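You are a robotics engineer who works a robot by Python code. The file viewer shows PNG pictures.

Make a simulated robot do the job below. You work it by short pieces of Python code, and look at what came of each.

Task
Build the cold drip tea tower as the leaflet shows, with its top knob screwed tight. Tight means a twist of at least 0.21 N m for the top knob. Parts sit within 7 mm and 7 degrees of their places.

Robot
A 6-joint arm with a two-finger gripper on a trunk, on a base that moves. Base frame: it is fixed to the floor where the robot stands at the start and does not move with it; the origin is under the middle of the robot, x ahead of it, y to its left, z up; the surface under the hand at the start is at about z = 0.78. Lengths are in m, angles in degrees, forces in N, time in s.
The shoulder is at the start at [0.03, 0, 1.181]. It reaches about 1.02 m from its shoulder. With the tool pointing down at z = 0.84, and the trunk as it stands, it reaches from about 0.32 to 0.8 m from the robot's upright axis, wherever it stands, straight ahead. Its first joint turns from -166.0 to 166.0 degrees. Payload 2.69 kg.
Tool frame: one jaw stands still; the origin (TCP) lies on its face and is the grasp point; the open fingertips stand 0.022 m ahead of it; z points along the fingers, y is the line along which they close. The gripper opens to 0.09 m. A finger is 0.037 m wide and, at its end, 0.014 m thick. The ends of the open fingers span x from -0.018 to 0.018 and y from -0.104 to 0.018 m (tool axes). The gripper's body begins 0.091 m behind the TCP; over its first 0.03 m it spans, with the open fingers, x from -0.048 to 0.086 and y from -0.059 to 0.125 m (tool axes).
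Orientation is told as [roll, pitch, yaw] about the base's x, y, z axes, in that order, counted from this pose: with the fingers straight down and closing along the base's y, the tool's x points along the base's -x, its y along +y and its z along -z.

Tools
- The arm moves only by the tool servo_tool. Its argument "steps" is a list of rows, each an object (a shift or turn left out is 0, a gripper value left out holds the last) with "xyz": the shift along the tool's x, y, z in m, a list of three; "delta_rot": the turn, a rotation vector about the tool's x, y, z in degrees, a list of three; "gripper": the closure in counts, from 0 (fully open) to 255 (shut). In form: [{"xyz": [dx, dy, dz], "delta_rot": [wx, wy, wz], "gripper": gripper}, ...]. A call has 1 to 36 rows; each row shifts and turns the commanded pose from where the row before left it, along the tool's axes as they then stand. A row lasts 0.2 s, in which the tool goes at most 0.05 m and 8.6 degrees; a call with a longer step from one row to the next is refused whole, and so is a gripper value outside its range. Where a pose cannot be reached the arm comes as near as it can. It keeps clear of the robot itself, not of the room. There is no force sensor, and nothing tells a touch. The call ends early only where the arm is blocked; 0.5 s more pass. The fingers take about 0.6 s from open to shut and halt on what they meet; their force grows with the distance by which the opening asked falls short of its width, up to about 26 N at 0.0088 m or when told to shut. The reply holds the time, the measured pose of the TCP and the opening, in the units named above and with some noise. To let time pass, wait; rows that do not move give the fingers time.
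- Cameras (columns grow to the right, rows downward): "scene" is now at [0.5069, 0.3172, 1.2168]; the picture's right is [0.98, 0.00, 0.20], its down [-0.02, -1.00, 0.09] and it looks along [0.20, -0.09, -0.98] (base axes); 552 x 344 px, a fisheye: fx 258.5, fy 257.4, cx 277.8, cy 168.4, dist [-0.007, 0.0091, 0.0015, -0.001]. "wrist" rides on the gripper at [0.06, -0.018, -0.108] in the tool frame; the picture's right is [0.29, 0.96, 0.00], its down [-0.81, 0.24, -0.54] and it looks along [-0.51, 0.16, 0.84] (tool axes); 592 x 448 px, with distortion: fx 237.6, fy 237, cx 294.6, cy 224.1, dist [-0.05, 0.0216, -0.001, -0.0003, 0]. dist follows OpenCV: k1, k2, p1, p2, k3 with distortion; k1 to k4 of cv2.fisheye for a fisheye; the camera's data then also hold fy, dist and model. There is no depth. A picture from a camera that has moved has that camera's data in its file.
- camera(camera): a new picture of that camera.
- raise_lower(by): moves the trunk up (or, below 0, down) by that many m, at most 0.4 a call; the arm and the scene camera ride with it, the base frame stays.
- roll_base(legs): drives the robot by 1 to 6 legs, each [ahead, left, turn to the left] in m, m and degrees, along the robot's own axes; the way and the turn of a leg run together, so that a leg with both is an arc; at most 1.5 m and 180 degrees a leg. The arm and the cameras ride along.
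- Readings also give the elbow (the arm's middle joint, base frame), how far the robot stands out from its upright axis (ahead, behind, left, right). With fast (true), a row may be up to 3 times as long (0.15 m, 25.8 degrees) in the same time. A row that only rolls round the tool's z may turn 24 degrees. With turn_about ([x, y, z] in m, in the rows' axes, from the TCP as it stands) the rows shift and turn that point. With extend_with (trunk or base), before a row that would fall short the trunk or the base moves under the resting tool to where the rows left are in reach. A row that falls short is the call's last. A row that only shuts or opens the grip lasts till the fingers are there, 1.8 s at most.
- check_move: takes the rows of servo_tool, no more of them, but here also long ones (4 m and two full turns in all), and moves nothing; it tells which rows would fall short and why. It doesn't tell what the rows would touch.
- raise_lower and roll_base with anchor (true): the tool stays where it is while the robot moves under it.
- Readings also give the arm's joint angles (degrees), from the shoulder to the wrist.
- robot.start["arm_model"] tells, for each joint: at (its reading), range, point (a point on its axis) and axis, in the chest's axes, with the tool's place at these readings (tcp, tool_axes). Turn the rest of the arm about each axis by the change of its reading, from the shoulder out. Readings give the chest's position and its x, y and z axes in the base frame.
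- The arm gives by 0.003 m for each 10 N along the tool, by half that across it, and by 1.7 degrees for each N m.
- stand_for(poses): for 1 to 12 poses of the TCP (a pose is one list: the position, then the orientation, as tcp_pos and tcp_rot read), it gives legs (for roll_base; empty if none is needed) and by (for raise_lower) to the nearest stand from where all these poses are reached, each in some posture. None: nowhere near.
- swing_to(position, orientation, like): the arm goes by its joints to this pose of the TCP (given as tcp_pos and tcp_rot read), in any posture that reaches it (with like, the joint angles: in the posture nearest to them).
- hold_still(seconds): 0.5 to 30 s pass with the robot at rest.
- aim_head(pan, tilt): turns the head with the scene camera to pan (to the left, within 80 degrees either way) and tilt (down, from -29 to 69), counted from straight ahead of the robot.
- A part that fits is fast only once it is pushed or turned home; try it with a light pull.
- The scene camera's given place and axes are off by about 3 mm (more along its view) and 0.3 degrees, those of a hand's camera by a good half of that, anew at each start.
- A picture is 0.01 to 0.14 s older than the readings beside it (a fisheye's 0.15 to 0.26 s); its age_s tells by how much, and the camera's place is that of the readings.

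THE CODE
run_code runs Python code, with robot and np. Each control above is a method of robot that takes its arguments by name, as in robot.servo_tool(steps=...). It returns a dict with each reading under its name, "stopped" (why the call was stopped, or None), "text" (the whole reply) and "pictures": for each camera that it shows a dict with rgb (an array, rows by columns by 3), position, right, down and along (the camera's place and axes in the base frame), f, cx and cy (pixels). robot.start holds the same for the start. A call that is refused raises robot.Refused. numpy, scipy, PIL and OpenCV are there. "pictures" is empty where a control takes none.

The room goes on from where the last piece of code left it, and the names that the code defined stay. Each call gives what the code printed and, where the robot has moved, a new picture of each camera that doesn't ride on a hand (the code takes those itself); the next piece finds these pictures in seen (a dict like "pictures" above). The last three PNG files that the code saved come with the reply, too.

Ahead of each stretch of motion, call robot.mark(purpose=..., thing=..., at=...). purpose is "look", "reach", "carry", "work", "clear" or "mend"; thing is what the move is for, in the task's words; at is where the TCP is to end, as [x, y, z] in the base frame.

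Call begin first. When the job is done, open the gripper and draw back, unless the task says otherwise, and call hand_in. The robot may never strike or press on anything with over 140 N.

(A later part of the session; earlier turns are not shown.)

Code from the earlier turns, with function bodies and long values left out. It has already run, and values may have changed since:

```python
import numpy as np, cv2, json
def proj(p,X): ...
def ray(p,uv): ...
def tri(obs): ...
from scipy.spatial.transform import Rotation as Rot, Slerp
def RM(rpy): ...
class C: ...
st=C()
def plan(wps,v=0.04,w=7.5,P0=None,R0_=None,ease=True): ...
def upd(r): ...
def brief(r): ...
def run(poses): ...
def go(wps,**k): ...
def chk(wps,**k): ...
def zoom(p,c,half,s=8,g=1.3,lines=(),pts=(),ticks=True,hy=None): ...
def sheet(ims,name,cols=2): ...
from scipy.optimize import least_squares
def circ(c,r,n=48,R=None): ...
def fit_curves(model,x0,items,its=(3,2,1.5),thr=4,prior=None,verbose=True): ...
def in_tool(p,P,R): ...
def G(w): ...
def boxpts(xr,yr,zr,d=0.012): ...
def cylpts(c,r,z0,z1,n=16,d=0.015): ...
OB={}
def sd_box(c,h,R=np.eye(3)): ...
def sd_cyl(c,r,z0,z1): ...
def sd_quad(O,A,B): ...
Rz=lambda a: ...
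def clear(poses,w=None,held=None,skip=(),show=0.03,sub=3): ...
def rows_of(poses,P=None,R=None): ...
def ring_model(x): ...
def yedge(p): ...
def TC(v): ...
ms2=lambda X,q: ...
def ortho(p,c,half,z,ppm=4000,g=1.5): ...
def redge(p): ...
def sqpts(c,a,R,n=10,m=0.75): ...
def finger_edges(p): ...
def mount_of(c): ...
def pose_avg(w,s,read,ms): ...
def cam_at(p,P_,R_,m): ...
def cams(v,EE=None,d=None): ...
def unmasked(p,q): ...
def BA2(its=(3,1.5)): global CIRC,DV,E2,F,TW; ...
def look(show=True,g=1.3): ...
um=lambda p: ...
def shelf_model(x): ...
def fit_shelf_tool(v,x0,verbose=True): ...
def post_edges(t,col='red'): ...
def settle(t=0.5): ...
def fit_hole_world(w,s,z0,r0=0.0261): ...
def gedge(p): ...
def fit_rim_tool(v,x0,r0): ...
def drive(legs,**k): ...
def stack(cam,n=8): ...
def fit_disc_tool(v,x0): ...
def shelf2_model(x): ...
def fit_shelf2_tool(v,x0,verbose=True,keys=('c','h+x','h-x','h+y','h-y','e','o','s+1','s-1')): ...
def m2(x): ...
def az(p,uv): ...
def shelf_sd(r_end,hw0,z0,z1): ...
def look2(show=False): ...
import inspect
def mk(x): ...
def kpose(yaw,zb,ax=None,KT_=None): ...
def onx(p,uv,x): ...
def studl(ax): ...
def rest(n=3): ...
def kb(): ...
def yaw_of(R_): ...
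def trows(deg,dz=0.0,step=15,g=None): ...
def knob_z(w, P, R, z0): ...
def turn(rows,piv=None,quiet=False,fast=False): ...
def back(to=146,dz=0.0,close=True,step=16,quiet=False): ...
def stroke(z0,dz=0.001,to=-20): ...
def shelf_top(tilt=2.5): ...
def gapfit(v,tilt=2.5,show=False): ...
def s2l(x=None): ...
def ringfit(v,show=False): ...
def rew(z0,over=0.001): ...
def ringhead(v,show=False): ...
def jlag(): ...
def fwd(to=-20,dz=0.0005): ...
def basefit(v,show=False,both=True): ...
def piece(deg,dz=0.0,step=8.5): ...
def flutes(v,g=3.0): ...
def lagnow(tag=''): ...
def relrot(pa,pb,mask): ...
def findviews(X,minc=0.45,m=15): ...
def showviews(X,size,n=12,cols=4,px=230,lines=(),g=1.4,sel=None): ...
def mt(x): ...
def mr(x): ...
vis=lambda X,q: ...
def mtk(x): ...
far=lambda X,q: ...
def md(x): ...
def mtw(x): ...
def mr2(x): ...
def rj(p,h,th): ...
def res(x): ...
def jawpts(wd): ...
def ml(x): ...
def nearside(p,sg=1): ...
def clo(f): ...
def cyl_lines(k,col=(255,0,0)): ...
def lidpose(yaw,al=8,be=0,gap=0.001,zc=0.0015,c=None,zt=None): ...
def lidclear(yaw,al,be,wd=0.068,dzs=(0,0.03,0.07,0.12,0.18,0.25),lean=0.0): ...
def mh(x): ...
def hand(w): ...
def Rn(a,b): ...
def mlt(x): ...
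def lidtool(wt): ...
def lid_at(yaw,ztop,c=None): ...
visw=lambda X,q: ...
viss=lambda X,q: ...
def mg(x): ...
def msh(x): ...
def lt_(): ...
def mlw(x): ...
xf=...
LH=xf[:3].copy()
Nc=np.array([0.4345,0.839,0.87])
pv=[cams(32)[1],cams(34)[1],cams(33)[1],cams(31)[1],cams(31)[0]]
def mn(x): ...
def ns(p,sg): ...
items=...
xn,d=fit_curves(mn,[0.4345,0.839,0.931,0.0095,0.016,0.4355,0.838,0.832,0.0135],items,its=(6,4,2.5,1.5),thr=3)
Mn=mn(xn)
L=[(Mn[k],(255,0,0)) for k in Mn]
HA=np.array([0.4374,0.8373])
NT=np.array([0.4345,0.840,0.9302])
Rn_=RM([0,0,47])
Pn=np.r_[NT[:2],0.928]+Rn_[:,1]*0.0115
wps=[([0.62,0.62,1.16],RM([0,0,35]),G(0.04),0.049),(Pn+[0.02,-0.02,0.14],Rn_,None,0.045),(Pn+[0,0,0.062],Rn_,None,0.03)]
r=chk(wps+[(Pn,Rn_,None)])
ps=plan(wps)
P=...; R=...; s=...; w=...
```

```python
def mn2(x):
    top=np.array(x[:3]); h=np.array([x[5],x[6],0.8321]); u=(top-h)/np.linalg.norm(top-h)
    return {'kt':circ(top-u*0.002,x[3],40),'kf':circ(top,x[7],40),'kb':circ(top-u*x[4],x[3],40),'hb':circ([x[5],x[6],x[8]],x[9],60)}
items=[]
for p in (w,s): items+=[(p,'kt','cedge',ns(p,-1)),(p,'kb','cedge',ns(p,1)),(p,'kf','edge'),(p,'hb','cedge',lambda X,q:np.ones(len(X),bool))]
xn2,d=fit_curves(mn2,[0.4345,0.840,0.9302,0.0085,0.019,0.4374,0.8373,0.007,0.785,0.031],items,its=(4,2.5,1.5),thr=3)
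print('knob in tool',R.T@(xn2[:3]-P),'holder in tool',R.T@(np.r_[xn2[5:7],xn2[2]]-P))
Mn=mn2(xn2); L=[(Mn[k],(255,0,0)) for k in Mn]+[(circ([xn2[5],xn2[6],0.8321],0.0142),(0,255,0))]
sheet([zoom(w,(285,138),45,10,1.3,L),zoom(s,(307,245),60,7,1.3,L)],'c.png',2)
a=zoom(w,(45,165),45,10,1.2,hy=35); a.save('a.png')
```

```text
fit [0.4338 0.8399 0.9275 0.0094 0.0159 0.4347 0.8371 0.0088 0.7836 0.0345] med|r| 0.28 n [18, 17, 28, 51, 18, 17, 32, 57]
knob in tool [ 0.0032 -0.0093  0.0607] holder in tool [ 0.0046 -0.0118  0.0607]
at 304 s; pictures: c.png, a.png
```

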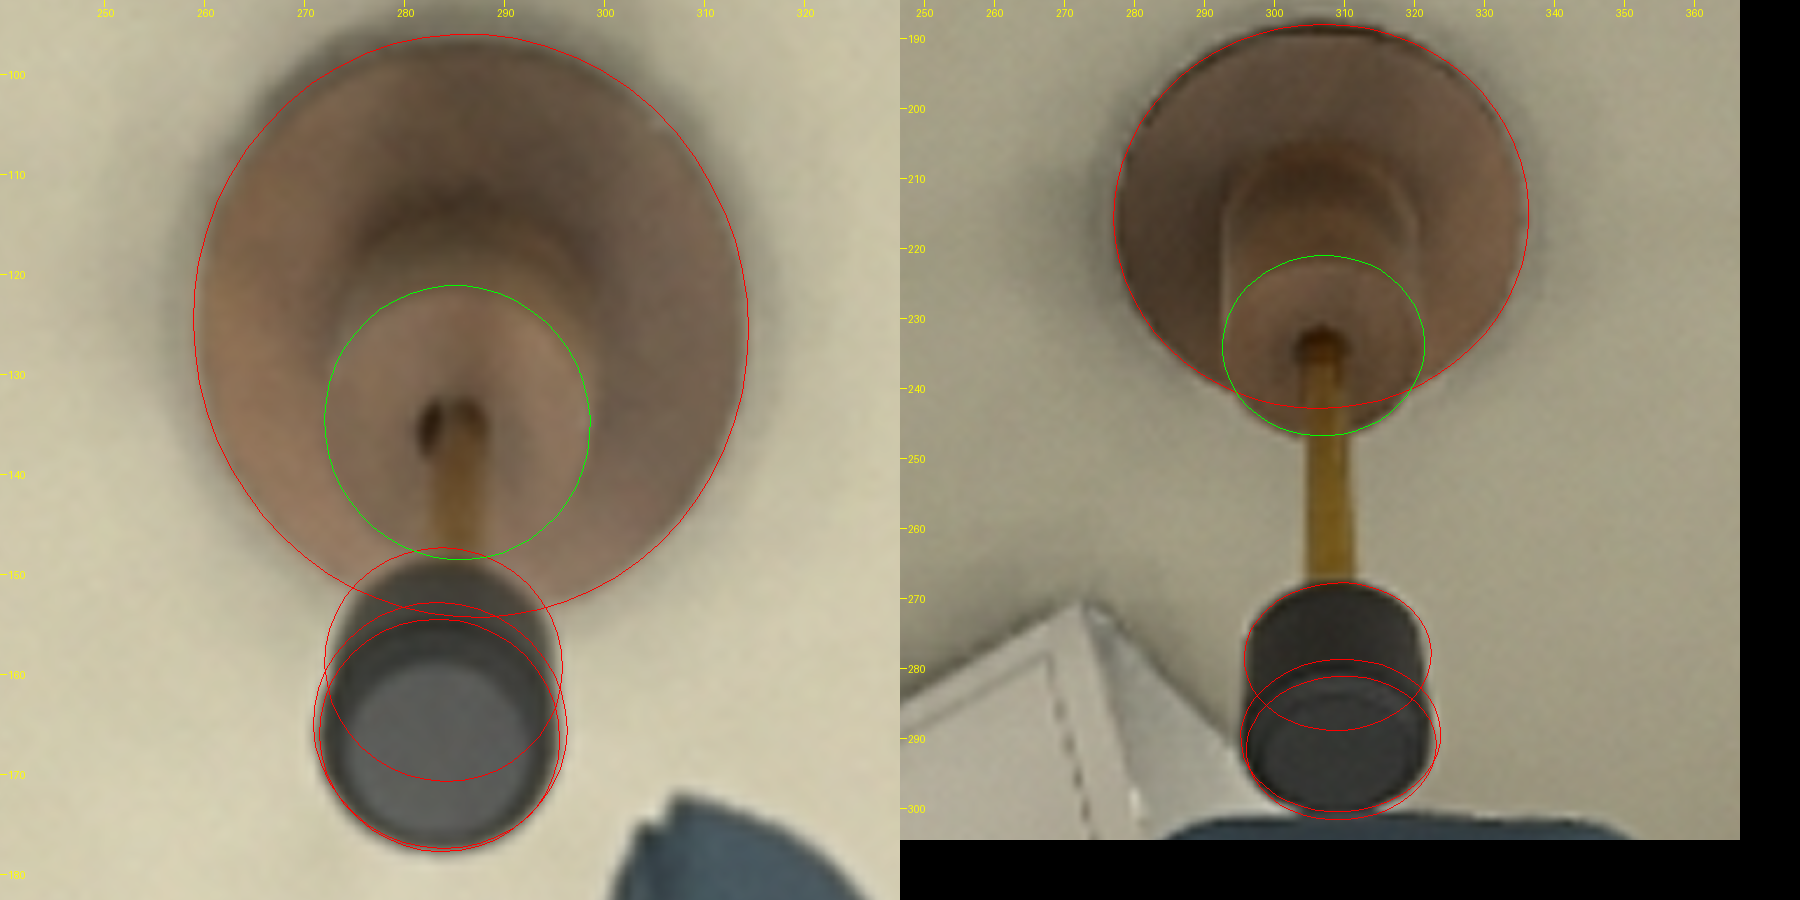

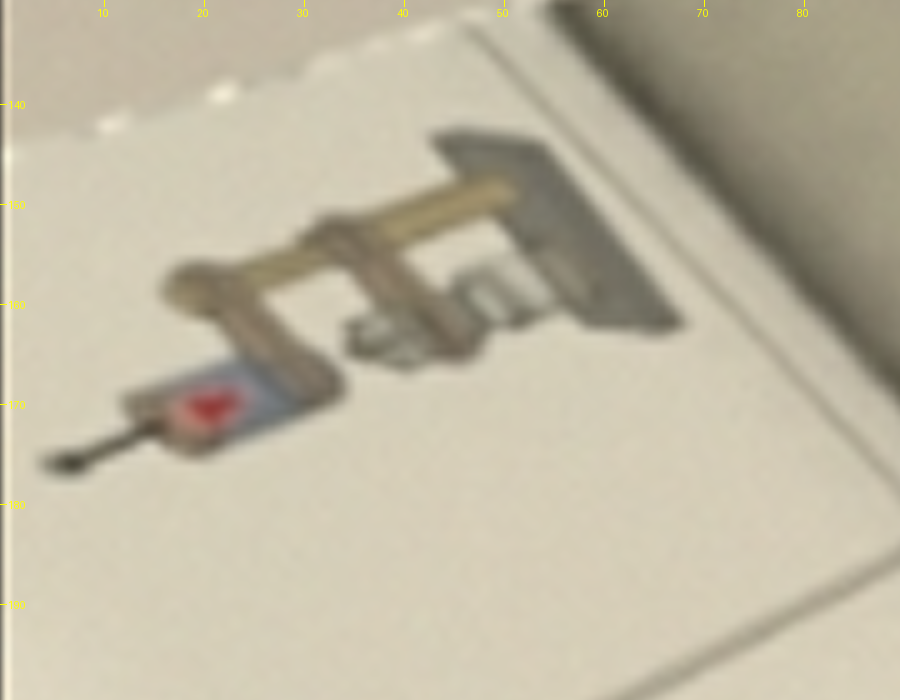

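```python
Rt_=st.R.copy(); ex,ey=Rt_[:,0],Rt_[:,1]
p1=st.P+ex*0.0038+ey*0.003; dz=P[2]-0.9268
go([(p1-[0,0,0.03],None,G(0.033),0.03),(p1-[0,0,dz],None,None,0.016)]); settle()
w,s,P,R=look2(False); wt=in_tool(w,P,R)
def mk2(x): return {'kf':circ(x[:3],x[3],40)}
xk,_=fit_curves(mk2,np.r_[R.T@(np.r_[xn2[:2],0.9295]-P),0.007],[(wt,'kf','edge')],its=(4,2.5,1.5),prior=lambda x:np.array([(x[2]-(P[2]-0.9295))*1e5]))
print('holder axis in tool',R.T@(np.r_[xn2[5:7],0.92]-P))
sheet([zoom(wt,(268,190),55,8,1.6,[(mk2(xk)['kf'],(255,0,0))]),zoom(s,(312,280),60,7,1.4)],'c.png',2)
```

```text
t 305.7 tcp [0.4226, 0.8485, 0.9278] [-0.1, 0.1, 47.0] w 0.0328 J [-64.7, 63.5, 0.0, 57.3, -0.3, 59.0, 17.2] out [0.402, 0.27, 0.765, 0.27] stopped None
   meas-cmd mm [ 1.3  1.4 -0.8] deg [-0.14 -0.    0.  ]
t 306.2 tcp [0.4226, 0.8486, 0.9278] [-0.1, 0.1, 47.0] w 0.0328 J [-64.7, 63.5, 0.0, 57.3, -0.3, 59.0, 17.2] out [0.402, 0.27, 0.765, 0.27] stopped None
   meas-cmd mm [ 1.3  1.5 -0.8] deg [-0.14 -0.    0.  ]
view 111 pose [0.4226 0.8485 0.9279] [-0.17  0.02 46.97] pose-cmd mm [ 1.3  1.4 -0.7] deg [-0.13 -0.11 -0.03]
fit [-0.0034 -0.014  -0.0016  0.007 ] med|r| 0.16 n [36]
holder axis in tool [ 0.0001 -0.0165  0.008 ]
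at 306 s; pictures: scene, c.png
```

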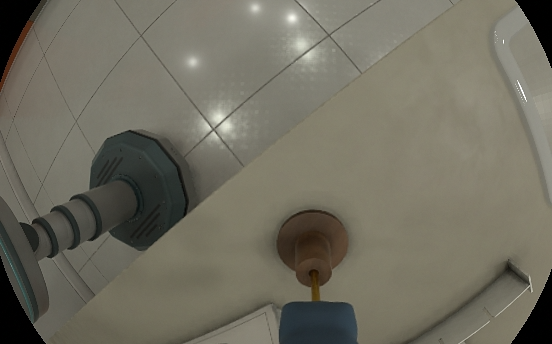

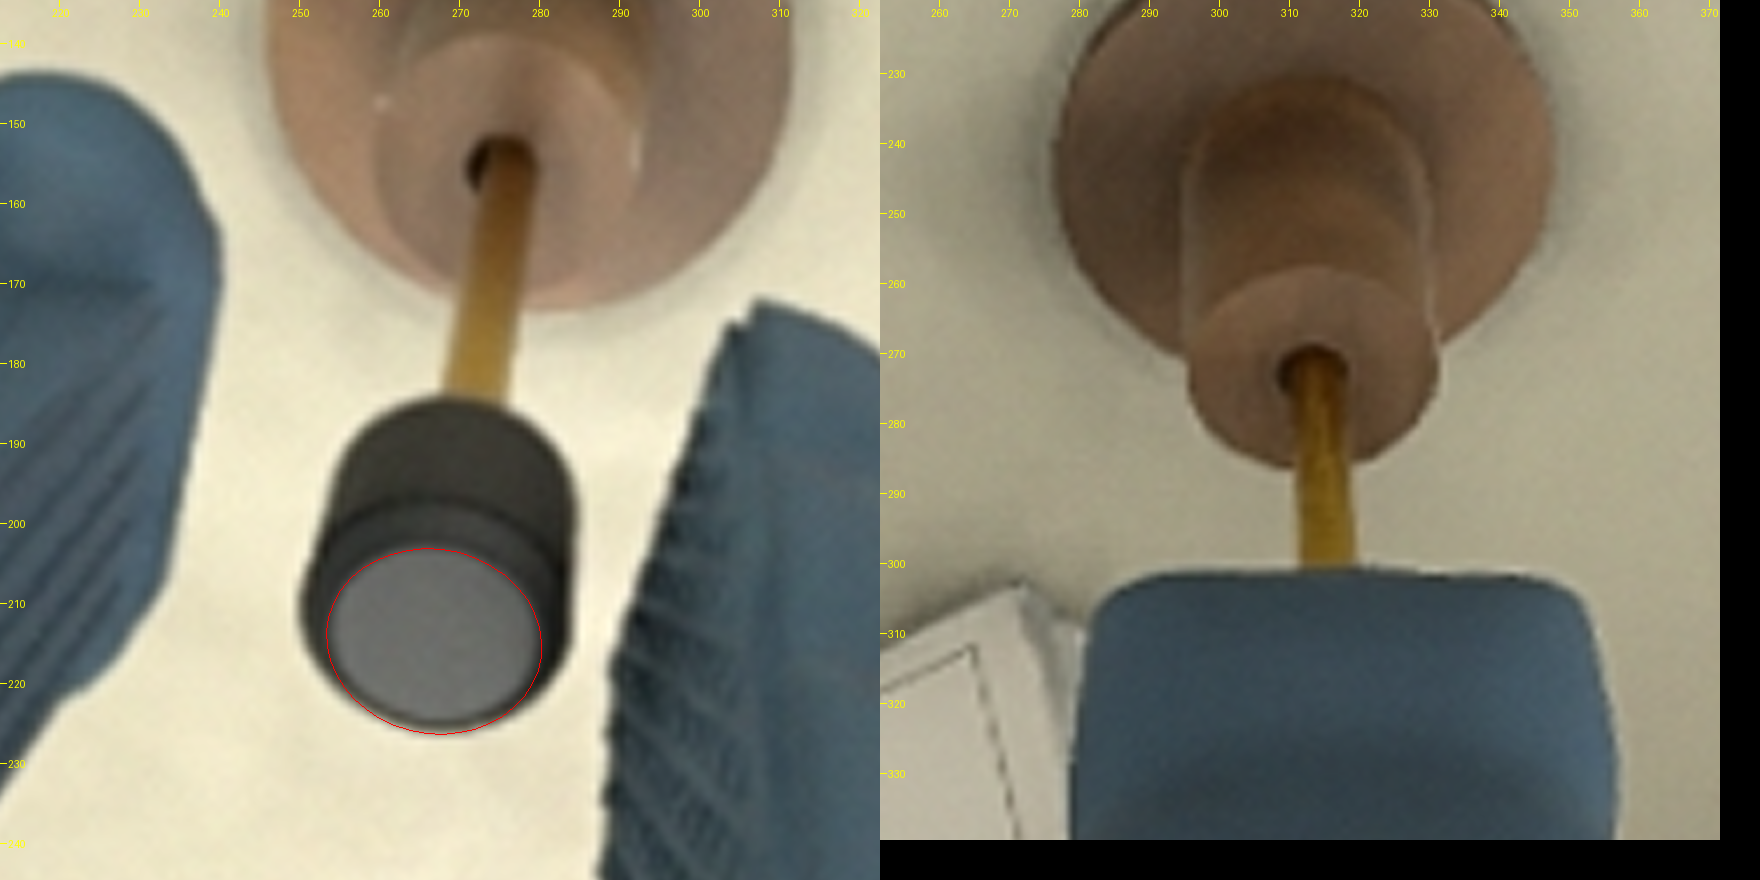

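```python
go([(st.P-ey*0.0068-ex*0.001+[0,0,0.001],None,None,0.0036),(None,None,G(0.02)),(None,None,255)]); settle()
w,s,P,R=look2(False); wt=in_tool(w,P,R); wa,sa=w,s
xk,_=fit_curves(mk2,[-0.002,-0.009,-0.002,0.0068],[(wt,'kf','edge')],its=(4,2.5,1.5),prior=lambda x:np.array([(x[3]-0.0068)*1e5]))
print('holder axis in tool',R.T@(np.r_[xn2[5:7],0.92]-P))
sheet([zoom(wt,(275,190),55,8,1.6,[(mk2(xk)['kf'],(255,0,0))]),zoom(s,(312,280),60,7,1.4)],'c.png',2)
```

```text
t 307.8 tcp [0.4291, 0.8437, 0.9279] [-0.2, 0.1, 47.0] w 0.0165 J [-64.1, 63.3, 0.0, 57.6, -0.2, 59.1, 16.6] out [0.408, 0.27, 0.761, 0.27] stopped None
   meas-cmd mm [ 2.1  0.5 -1.7] deg [-0.21 -0.08  0.  ]
t 308.3 tcp [0.4291, 0.8438, 0.928] [-0.2, 0.1, 47.0] w 0.0165 J [-64.1, 63.3, 0.0, 57.5, -0.2, 59.1, 16.6] out [0.408, 0.27, 0.761, 0.27] stopped None
   meas-cmd mm [ 2.1  0.6 -1.6] deg [-0.21 -0.08  0.  ]
view 112 pose [0.4284 0.8439 0.9279] [-0.2   0.13 47.01] pose-cmd mm [ 1.4  0.7 -1.7] deg [-0.24 -0.06  0.01]
fit [-0.0037 -0.0082 -0.0023  0.0068] med|r| 0.15 n [39]
holder axis in tool [ 0.0006 -0.0091  0.0079]
at 308 s; pictures: scene, c.png
```

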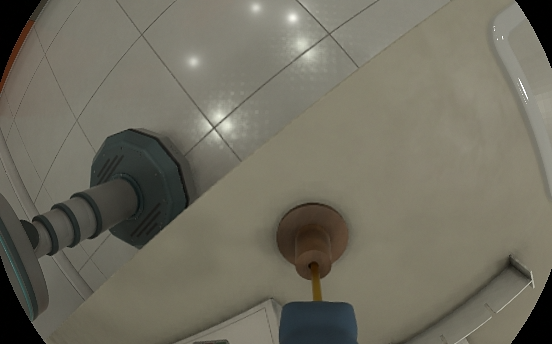

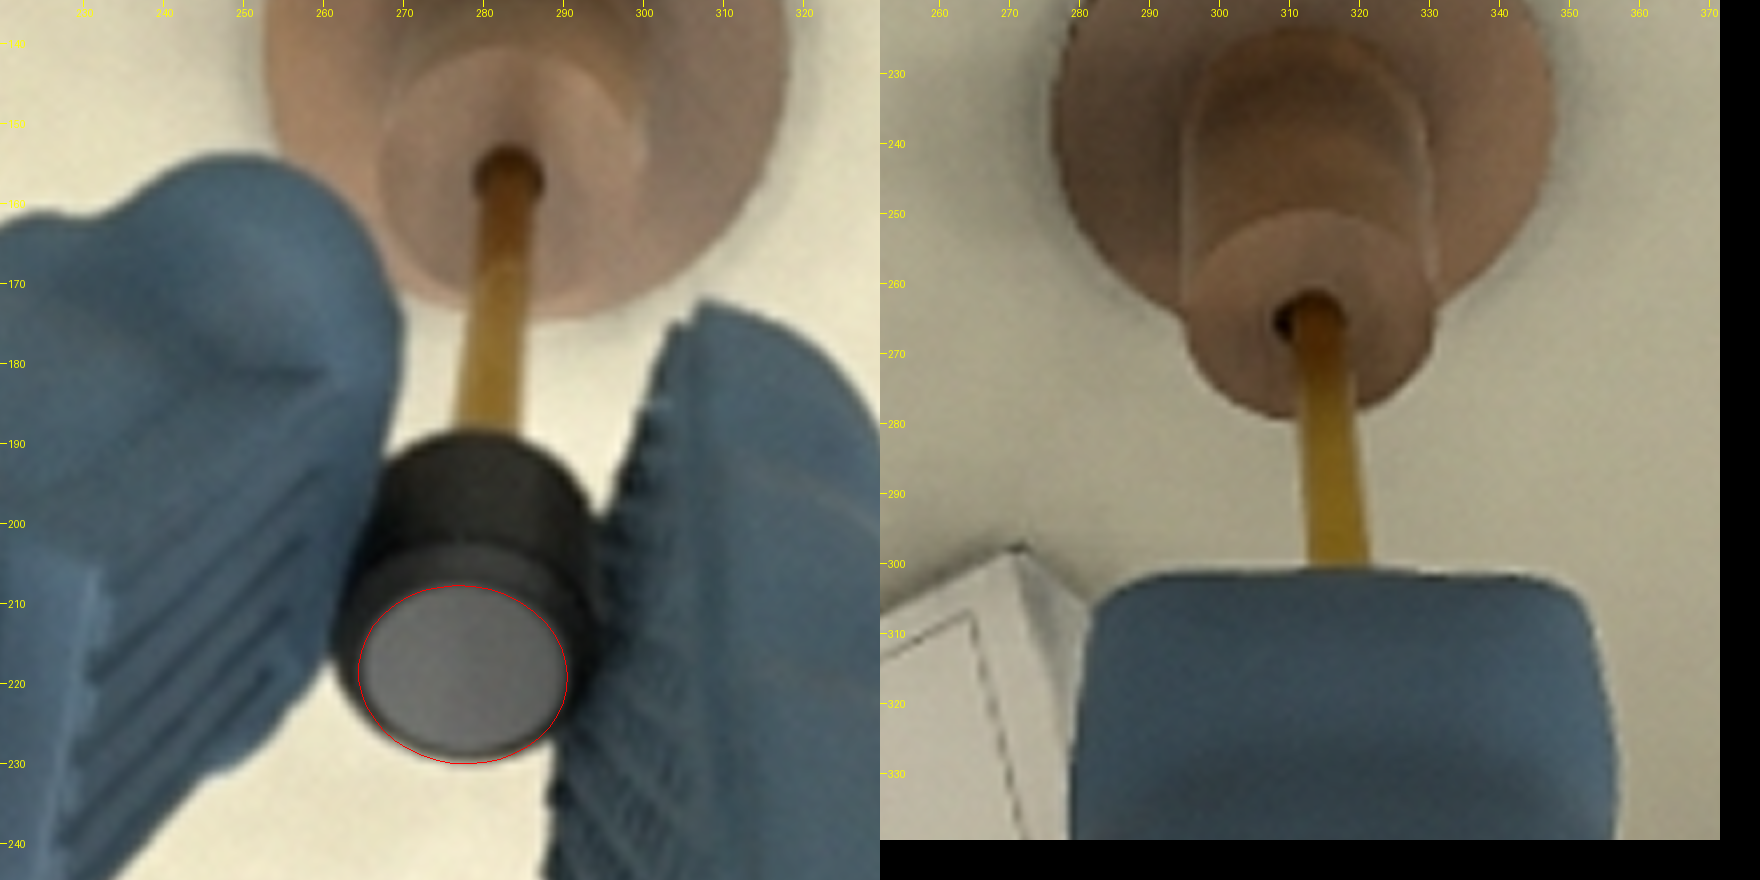

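```python
robot.mark(purpose='carry',thing='needle',at=[0.799,-0.266,1.178])
go([(st.P-ex*0.0012+[0,0,0.036],None,None,0.012),(st.P-ex*0.0025+[0,0,0.085],None,None,0.025)]); settle()
w,s,P,R=look2(False); wt=in_tool(w,P,R); stl=in_tool(s,P,R)
Mn=mn2(xn2); L=[(Mn['hb'],(255,0,0))]
sheet([zoom(w,(282,160),70,6,1.4,L),zoom(s,(310,240),70,6,1.4,L)],'c.png',2)
```

```text
t 310.0 tcp [0.4293, 0.8469, 1.0134] [-0.2, 0.2, 47.0] w 0.0165 J [-64.1, 57.7, 0.0, 55.2, -0.2, 67.1, 16.6] out [0.409, 0.27, 0.764, 0.27] stopped None
   meas-cmd mm [ 0.6  1.9 -1.2] deg [-0.28 -0.01  0.  ]
t 310.5 tcp [0.4294, 0.8468, 1.0136] [-0.2, 0.2, 47.0] w 0.0165 J [-64.1, 57.6, 0.0, 55.3, -0.2, 67.1, 16.6] out [0.409, 0.27, 0.764, 0.27] stopped None
   meas-cmd mm [ 0.7  1.8 -1. ] deg [-0.28 -0.01  0.  ]
view 113 pose [0.4289 0.8462 1.014 ] [-0.22  0.18 47.  ] pose-cmd mm [ 0.3  1.2 -0.6] deg [-0.28 -0.04  0.01]
at 310 s; pictures: scene, c.png
```

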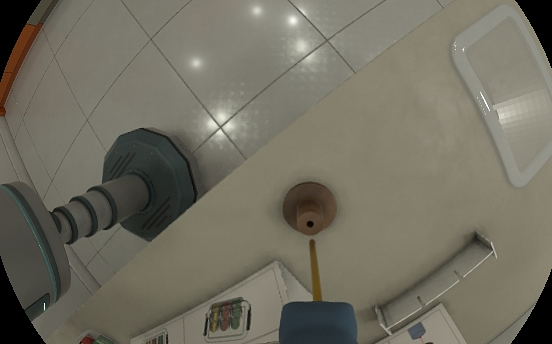

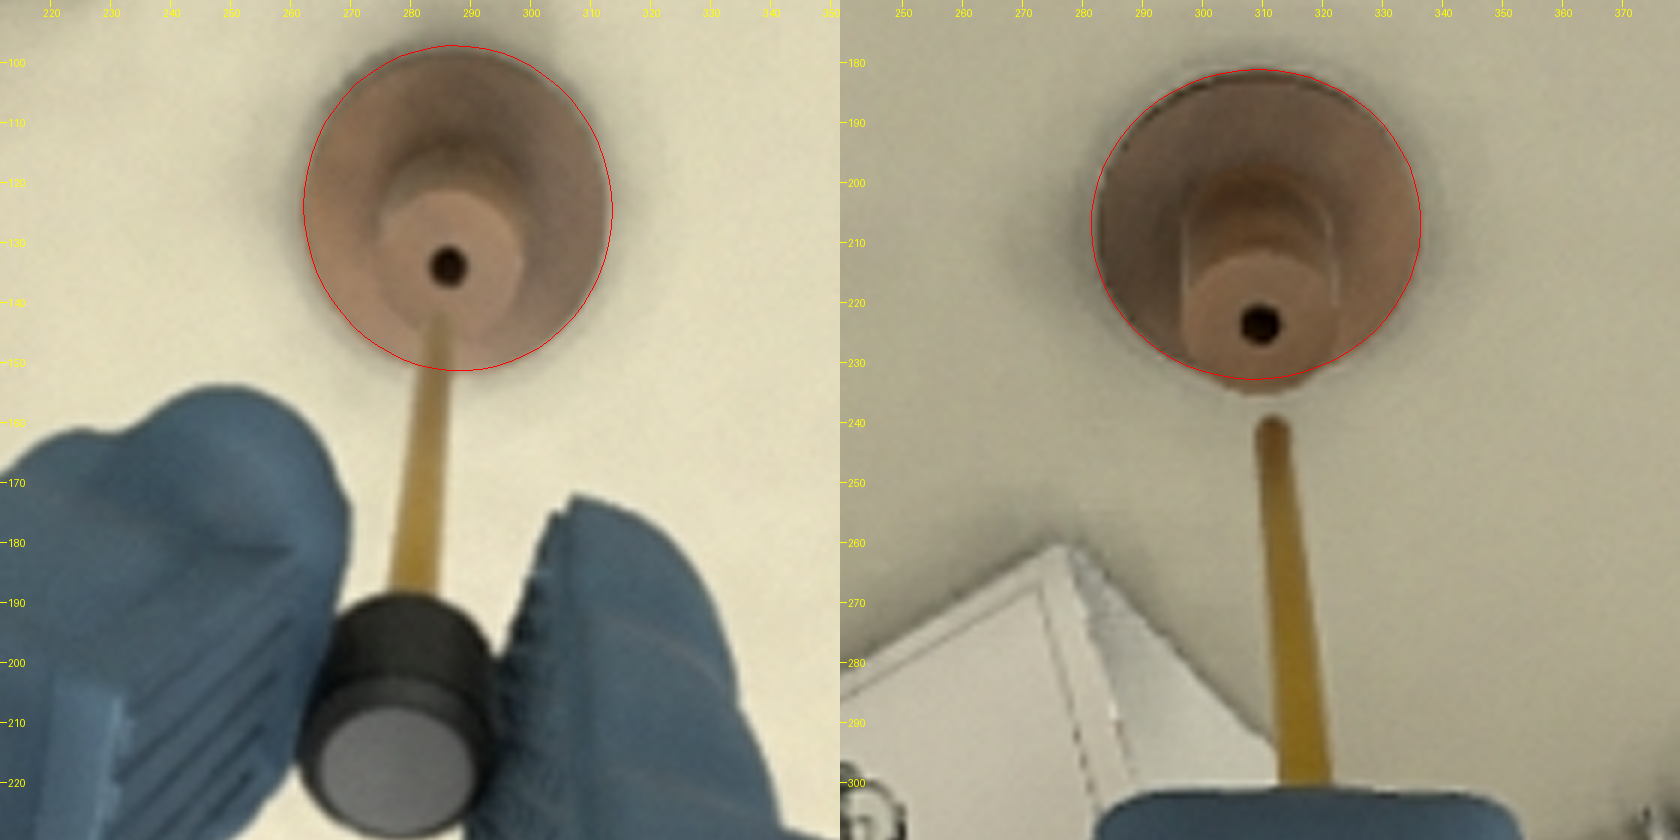

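```python
def rodline(p,rows,u0):
    out=[]
    f=p['rgb'].astype(np.float32); yel=(f[...,0]-f[...,2])/(f.sum(2)+1)
    for v in rows:
        c=u0(v); a=np.arange(int(c)-7,int(c)+9); y=yel[v,a]; y=np.clip(y-np.median(np.r_[y[:2],y[-2:]]),0,None); y=np.where(y>0.25*y.max(),y,0); out.append(((a*y).sum()/y.sum(),v))
    return np.array(out)
def rodfit(wt,stl,rw=range(153,186),rs=range(245,298)):
    qw=rodline(wt,rw,lambda v:284-(v-150)*0.095); qs=rodline(stl,rs,lambda v:311.8+(v-242)*0.09)
    def res(x):
        a=np.array([x[0],x[1],0.02]); b=np.array([x[2],x[3],0.14]); r=[]
        for p,Q in((wt,qw),(stl,qs)):
            n=np.cross(a-p['position'],b-p['position']); n/=np.linalg.norm(n); r+=[ray(p,q)@n*250 for q in Q]
        return r
    S=least_squares(res,[-0.003,-0.008,0,-0.009],x_scale=0.001,loss='soft_l1',f_scale=0.3); x=S.x
    a=np.array([x[0],x[1],0.02]); u=np.array([x[2],x[3],0.14])-a; u/=np.linalg.norm(u); print('rod',a,'dir deg',np.degrees(u[:2]),'rms',np.std(S.fun)); return a,u
RA,RU=rodfit(wt,stl)
for z in(0.135,0.14,0.145,0.15): print(z,proj(stl,RA+RU*(z-0.02)),proj(wt,RA+RU*(z-0.02)))
print(tri([(wt,(284.5,143.3)),(stl,(311.6,241.3))]))
```

```text
rod [-0.0024 -0.0087  0.02  ] dir deg [ 1.5308 -0.7863] rms 0.07147738226476039
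0.135 [[311.627  242.9365]] [[284.6647 144.0541]]
0.14 [[311.3745 240.5837]] [[284.8004 142.6919]]
0.145 [[311.1298 238.317 ]] [[284.9316 141.3763]]
0.15 [[310.8927 236.132 ]] [[285.0583 140.1049]]
(array([ 0.0006, -0.0105,  0.1386]), [array([ 0.1, -0.1]), array([0.1, 0. ])])
at 310 s; pictures: none, as the robot has not moved
```

```python
TIP=RA+RU*(0.1395-0.02)
def needle_at(yaw,ztip,c=None):
    c=LH if c is None else c; R0_=RM([0,0,yaw]); u=R0_@RU
    ax=np.cross(u,[0,0,-1.0]); R_=Rot.from_rotvec(ax/np.linalg.norm(ax)*np.arcsin(np.linalg.norm(ax))).as_matrix()@R0_
    return np.r_[c[:2],ztip]-R_@TIP,R_
heldN=np.linspace(RA,TIP,14)
r=robot.raise_lower(by=0.22); upd(r); st.P=st.mP.copy(); st.R=st.mR.copy(); brief(r)
drive([[0.003,-0.30,0]])
Ph,Rh=needle_at(47,1.155+0.03)
wps=[([0.62,0.20,1.31],None,None,0.049),([0.775,-0.17,1.335],Rh,None,0.049),(Ph,Rh,None,0.033)]
r=chk(wps); ps=plan(wps); clear(ps,0.0165,heldN,skip=('needle',))
if 'every row' in r['text']:
    run(ps); settle(); w,s,P,R=look2(True); print('tip',P+R@TIP,'dir',np.degrees((R@RU)[:2]))
```

```text
t 313.6 tcp [0.4296, 0.8447, 1.2332] [-0.2, 0.2, 47.0] w 0.0165 J [-64.1, 57.5, 0.0, 55.4, -0.2, 67.1, 16.6] out [0.409, 0.27, 0.764, 0.27] stopped None
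   meas-cmd mm [0. 0. 0.] deg [0. 0. 0.]
[0.0702, -0.104, -0.8] None
t 316.1 tcp [0.4293, 0.548, 1.2341] [-0.2, 0.1, 47.0] w 0.0165 J [-64.1, 57.4, 0.0, 55.5, -0.2, 67.0, 16.6] out [0.409, 0.27, 0.763, 0.27] stopped None
   meas-cmd mm [0. 0. 0.] deg [0. 0. 0.]
every row is in reach
22 rows; clear mm: []
t 321.5 tcp [0.7988, -0.2672, 1.3233] [0.9, -1.7, 47.2] w 0.0165 J [13.4, 50.3, 0.0, 55.5, 2.0, 74.0, -61.8] out [0.787, 0.27, 0.27, 0.27] stopped None
   meas-cmd mm [-0.2 -0.3 -1.2] deg [ 0.2  -0.03  0.21]
t 322.0 tcp [0.7988, -0.2672, 1.3234] [0.9, -1.7, 47.2] w 0.0165 J [13.4, 50.3, 0.0, 55.5, 2.1, 74.1, -61.8] out [0.786, 0.27, 0.27, 0.27] stopped None
   meas-cmd mm [-0.2 -0.3 -1.1] deg [ 0.2  -0.03  0.21]
view 114 pose [ 0.7986 -0.267   1.3236] [ 0.98 -1.69 47.21] pose-cmd mm [-0.4 -0.1 -0.9] deg [0.25 0.03 0.23]
tip [ 0.8067 -0.27    1.184 ] dir [-0.0308  0.2493]
at 322 s; pictures: scene, a.png, b.png
```

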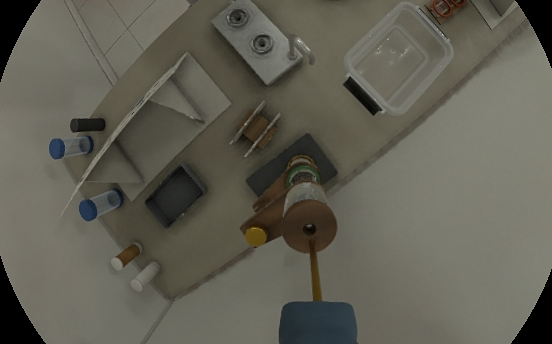

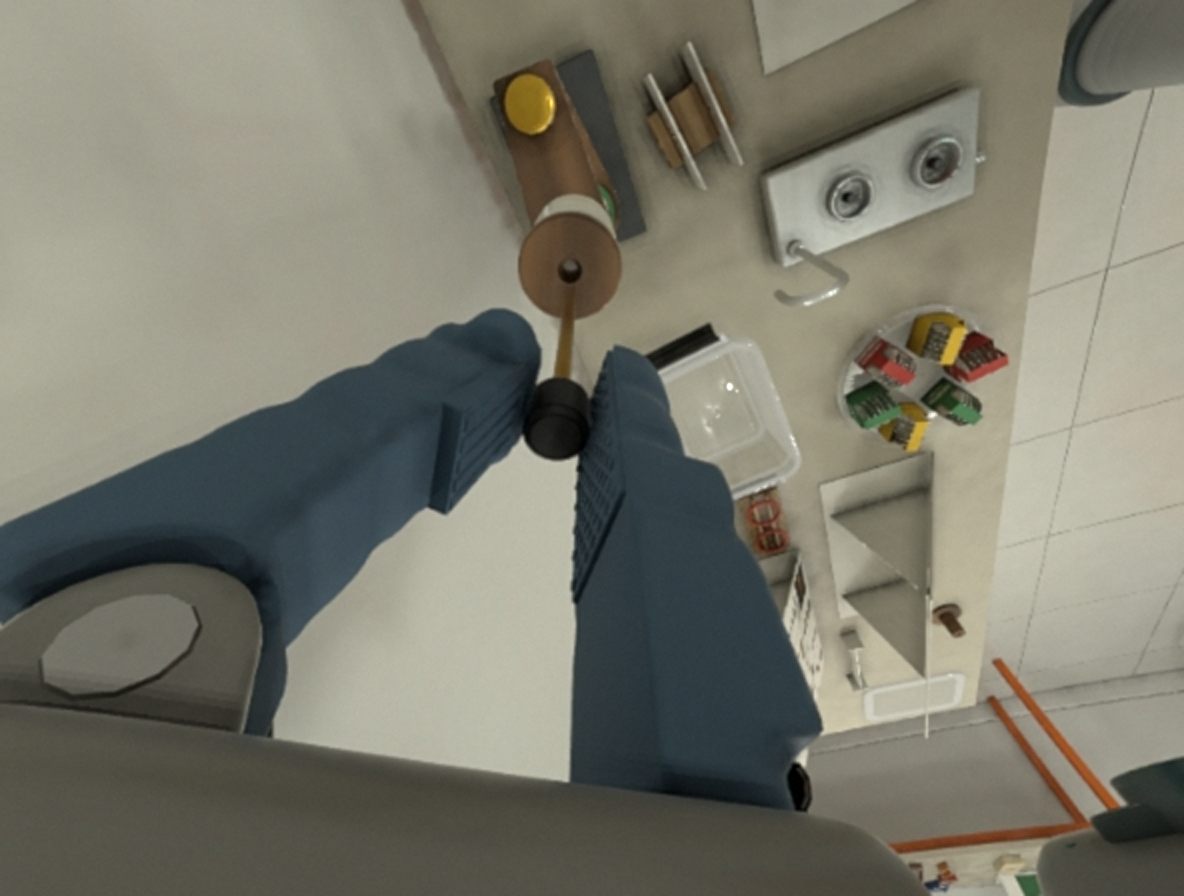

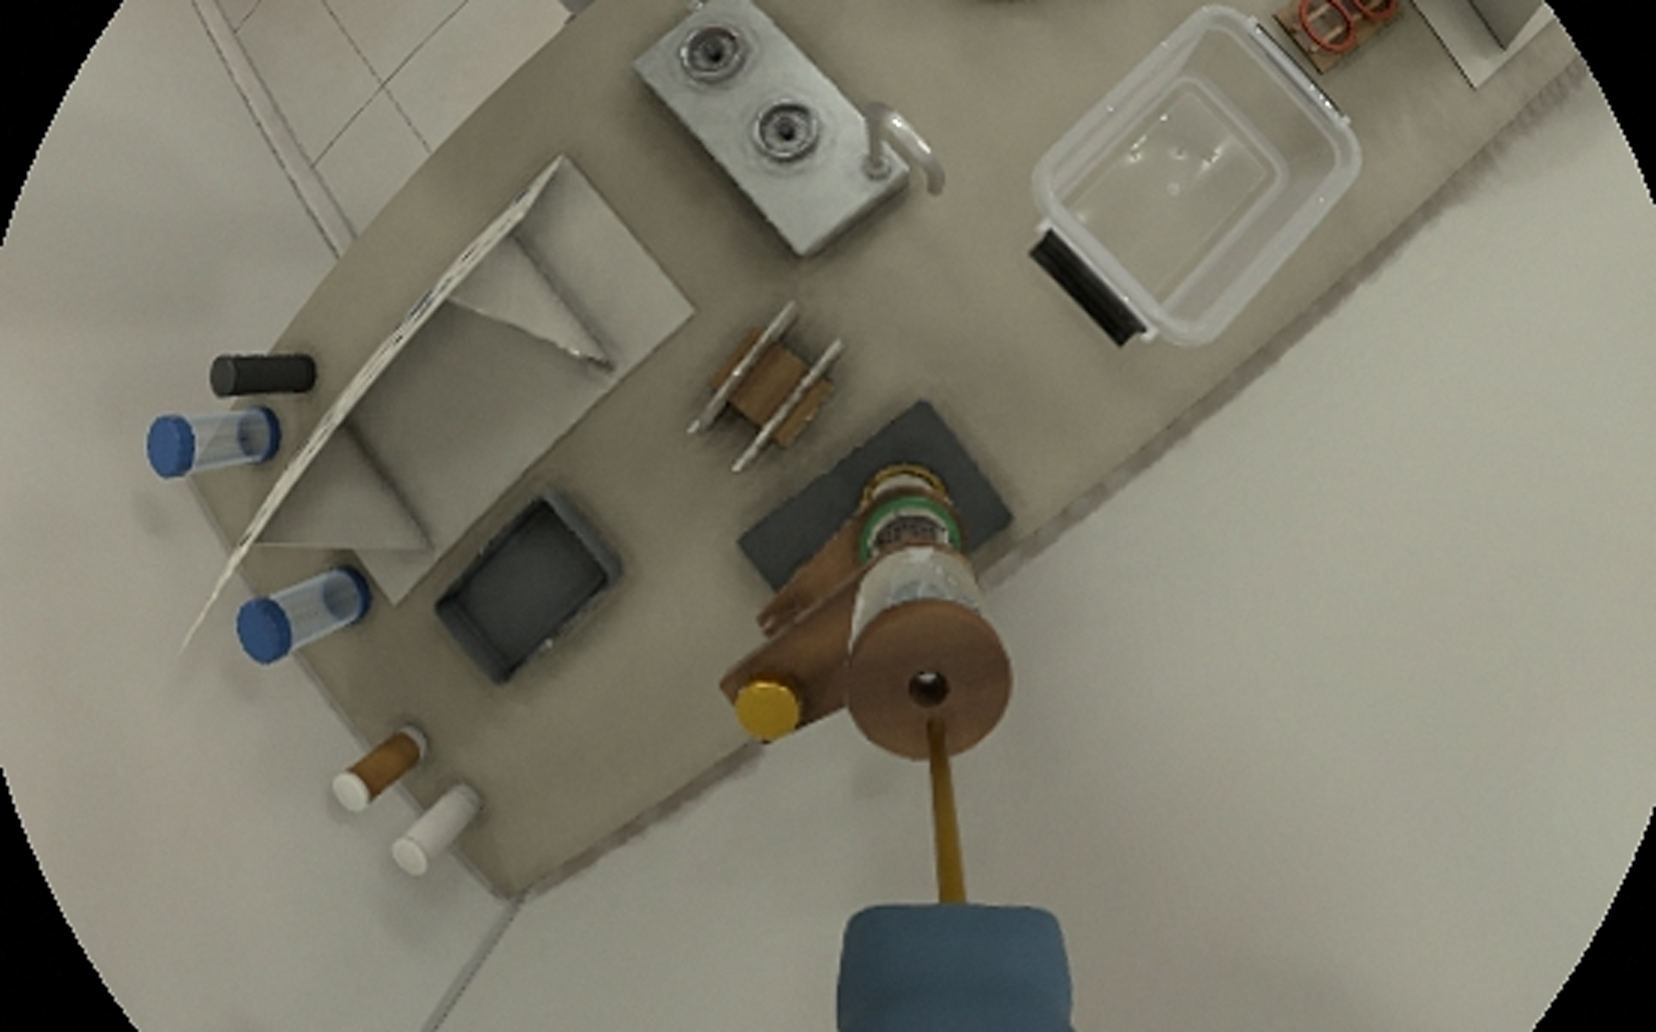

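```python
def lidfit(w,s,x0):
    def m(x): return {'top':circ(x[:3],0.0283,72),'h':circ(x[:3],0.0068,32)}
    def norod(p):
        a=proj(p,[P+R@TIP,P+R@RA]); d=(a[1]-a[0])/np.linalg.norm(a[1]-a[0])
        return lambda X,q:~((np.abs((q-a[0])@[d[1],-d[0]])<6)&((q-a[0])@d>-4))
    x,_=fit_curves(m,x0,[(p,'top','cedge',(lambda p:lambda X,q:nearside(p,-1)(X,q)&norod(p)(X,q))(p)) for p in(w,s)]+[(p,'h','edge',norod(p)) for p in(w,s)],its=(3,2,1.5),thr=3)
    return x,m(x)
xl3,Ml=lidfit(w,s,LH)
RA2,RU2=rodfit(in_tool(w,P,R),in_tool(s,P,R),range(162,186),range(256,298))
tip=P+R@TIP; u=R@RU; print('rod line at lid',tip+u*(tip[2]-xl3[2]),'hole',xl3)
L=[(Ml[k],(255,0,0)) for k in Ml]+[(np.array([tip,tip+u*(tip[2]-xl3[2])]),(0,255,0))]
sheet([zoom(w,(285,137),35,12,1.6,L),zoom(s,(310,230),35,12,1.8,L)],'c.png',2)
```

```text
fit [ 0.8072 -0.2713  1.1537] med|r| 0.21 n [25, 24, 18, 33]
rod [-0.0023 -0.0087  0.02  ] dir deg [ 1.5615 -0.502 ] rms 0.07335707837573638
rod line at lid [ 0.8067 -0.2699  1.1537] hole [ 0.8072 -0.2713  1.1537]
at 322 s; pictures: c.png
```

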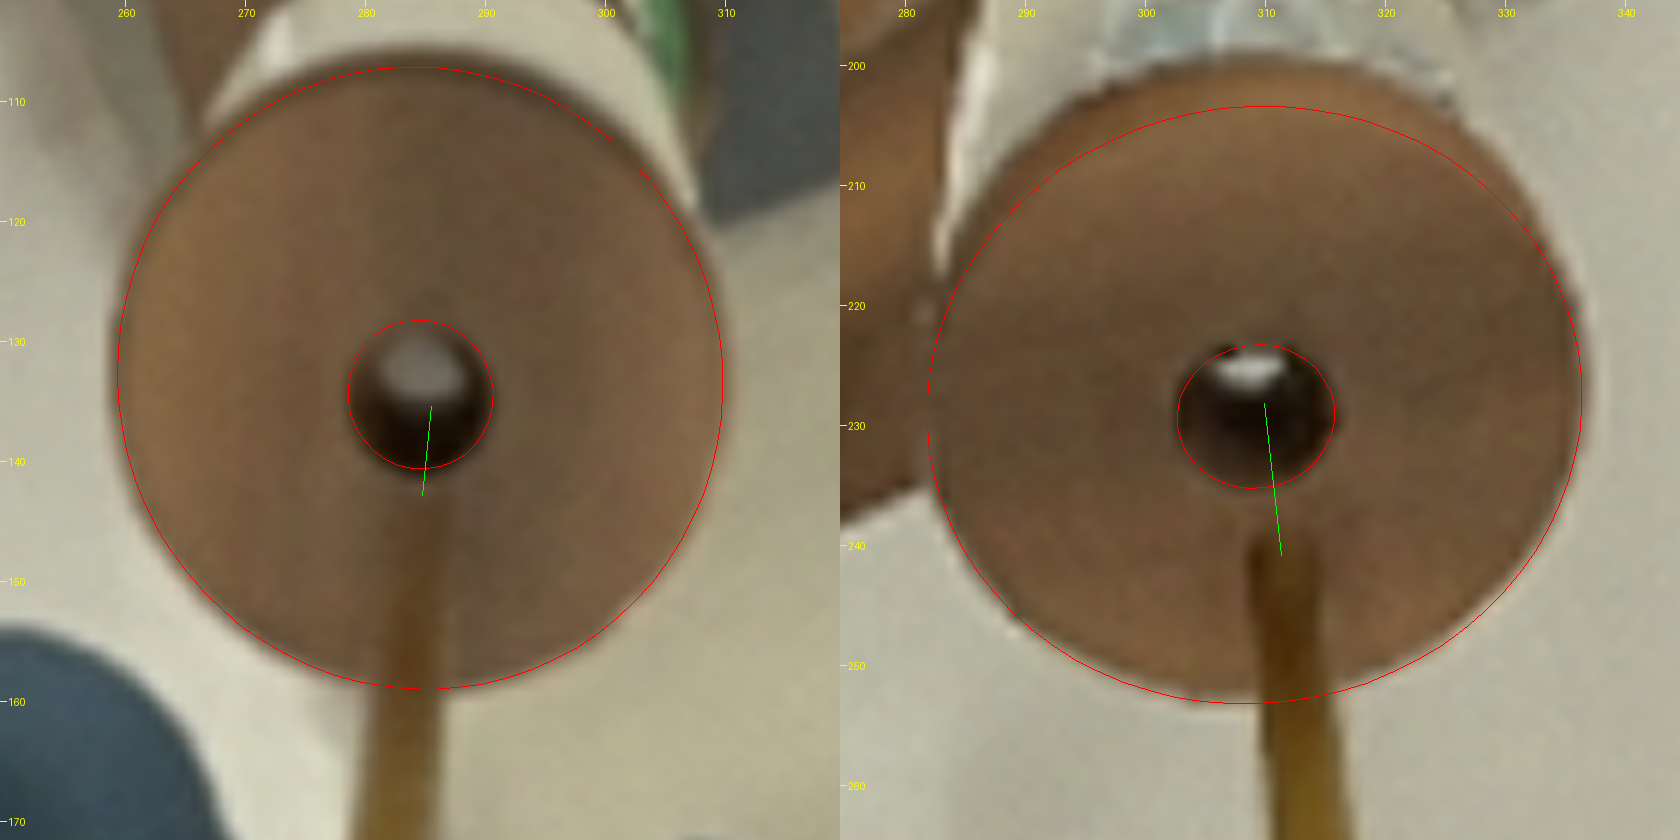

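```python
LH=np.array([0.8072,-0.2711,1.1545])
d=LH[:2]-tip[:2]
go([(st.P+[d[0],d[1],-0.018],None,None,0.018),(st.P+[d[0],d[1],-0.056],None,None,0.011)]); settle()
w,s,P,R=look2(False); xl3,Ml=lidfit(w,s,LH)
tip=P+R@TIP; u=R@RU; print('tip',tip,'rod at lid',tip+u*(tip[2]-xl3[2]),'dir',np.degrees(u[:2]))
L=[(Ml[k],(255,0,0)) for k in Ml]+[(np.array([tip,P+R@RA]),(0,255,0))]
sheet([zoom(w,proj(w,xl3)[0],42,10,1.6,L),zoom(s,proj(s,xl3)[0],42,10,1.8,L)],'c.png',2)
```

```text
t 323.7 tcp [0.7975, -0.2667, 1.2678] [0.9, -1.7, 47.2] w 0.0165 J [13.4, 52.6, 0.0, 59.7, 2.1, 67.5, -62.0] out [0.786, 0.27, 0.27, 0.27] stopped None
   meas-cmd mm [-1.9  1.3 -0.7] deg [ 0.2  -0.03  0.21]
t 324.2 tcp [0.7979, -0.2661, 1.2671] [0.9, -1.7, 47.2] w 0.0165 J [13.4, 52.8, 0.0, 59.6, 2.1, 67.5, -62.0] out [0.786, 0.27, 0.27, 0.27] stopped None
   meas-cmd mm [-1.5  1.9 -1.4] deg [ 0.2  -0.03  0.21]
view 115 pose [ 0.7983 -0.2664  1.2668] [ 0.99 -1.71 47.22] pose-cmd mm [-1.1  1.6 -1.7] deg [0.27 0.03 0.24]
fit [ 0.8064 -0.2698  1.1528] med|r| 0.21 n [18, 25, 14, 15]
tip [ 0.8065 -0.2694  1.1273] rod at lid [ 0.8065 -0.2695  1.1528] dir [-0.027   0.2659]
at 324 s; pictures: scene, c.png
```

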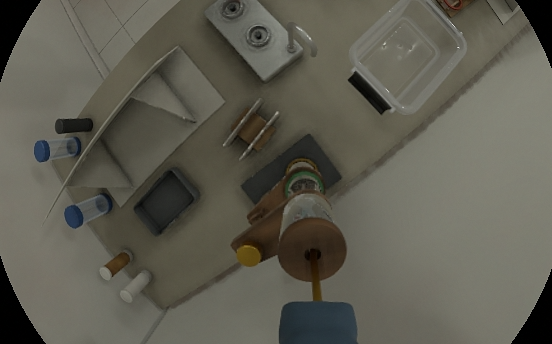

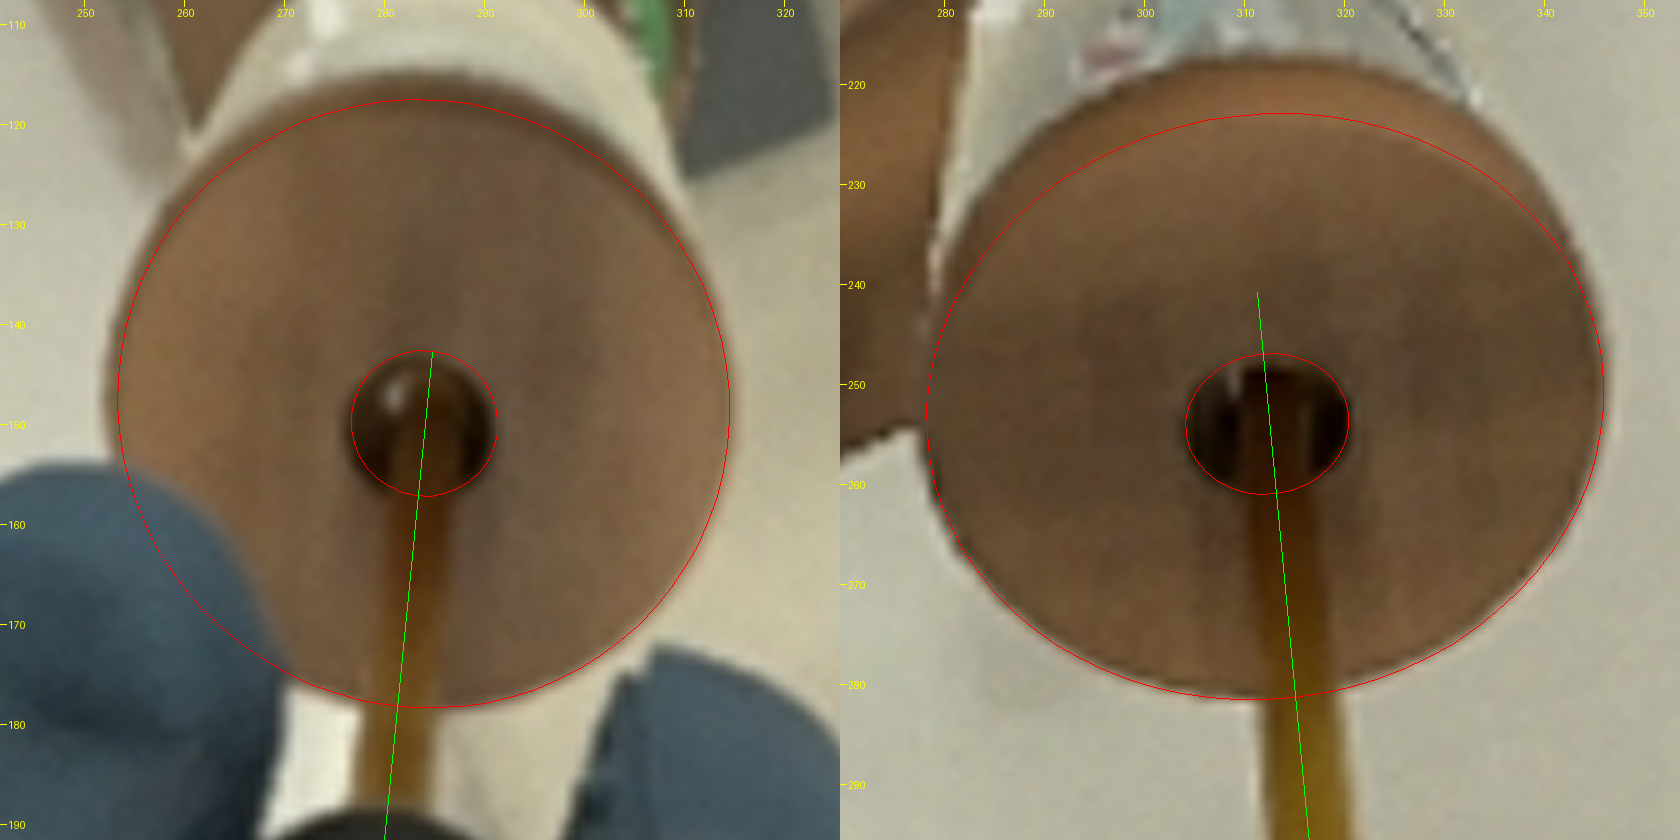

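```python
go([(st.P+[0.0002,-0.0006,-0.062],None,None,0.021),(st.P+[0.0002,-0.0007,-0.077],None,None,0.008)]); settle()
w,s,P,R=look2(False)
def m_(x): return {'top':circ(x[:3],0.0283,72),'bot':circ([x[0],x[1],x[2]-0.0135],0.0288,72)}
xq,_=fit_curves(m_,[0.8068,-0.2705,1.154],[(w,'bot','cedge',lambda X,q:q[:,1]<165),(w,'top','cedge',lambda X,q:(q[:,1]>200)&(q[:,0]>310)),(s,'bot','cedge',lambda X,q:q[:,1]<298),(s,'top','edge',lambda X,q:q[:,1]<298)],its=(3,2,1.5),thr=3)
tip=P+R@TIP; u=R@RU; print('tip',tip,'rod at lid',tip+u*(tip[2]-xq[2]),'dir',np.degrees(u[:2]),'fingertip z',(P+R@[0,0,0.022])[2])
L=[(v,(255,0,0)) for v in m_(xq).values()]
sheet([zoom(w,(280,170),70,6,1.6,L),zoom(s,(314,280),63,7,1.8,L)],'c.png',2)
```

```text
t 326.3 tcp [0.7997, -0.2677, 1.1902] [0.9, -1.7, 47.2] w 0.0165 J [13.5, 57.8, 0.0, 61.8, 2.3, 60.3, -62.4] out [0.787, 0.27, 0.27, 0.27] stopped None
   meas-cmd mm [ 0.1  1.  -1.3] deg [ 0.2  -0.03  0.21]
t 326.8 tcp [0.7997, -0.2675, 1.1903] [0.9, -1.7, 47.2] w 0.0165 J [13.5, 57.8, 0.0, 61.8, 2.3, 60.3, -62.4] out [0.787, 0.27, 0.27, 0.27] stopped None
   meas-cmd mm [ 0.1  1.2 -1.2] deg [ 0.2  -0.03  0.21]
view 116 pose [ 0.7993 -0.2677  1.1908] [ 1.   -1.71 47.2 ] pose-cmd mm [-0.3  1.1 -0.7] deg [0.28 0.03 0.21]
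fit [ 0.8067 -0.27    1.1532] med|r| 0.32 n [25, 0, 31, 26]
tip [ 0.8074 -0.2706  1.0513] rod at lid [ 0.8075 -0.2711  1.1531] dir [-0.033   0.2755] fingertip z 1.168844688423651
at 327 s; pictures: scene, c.png
```

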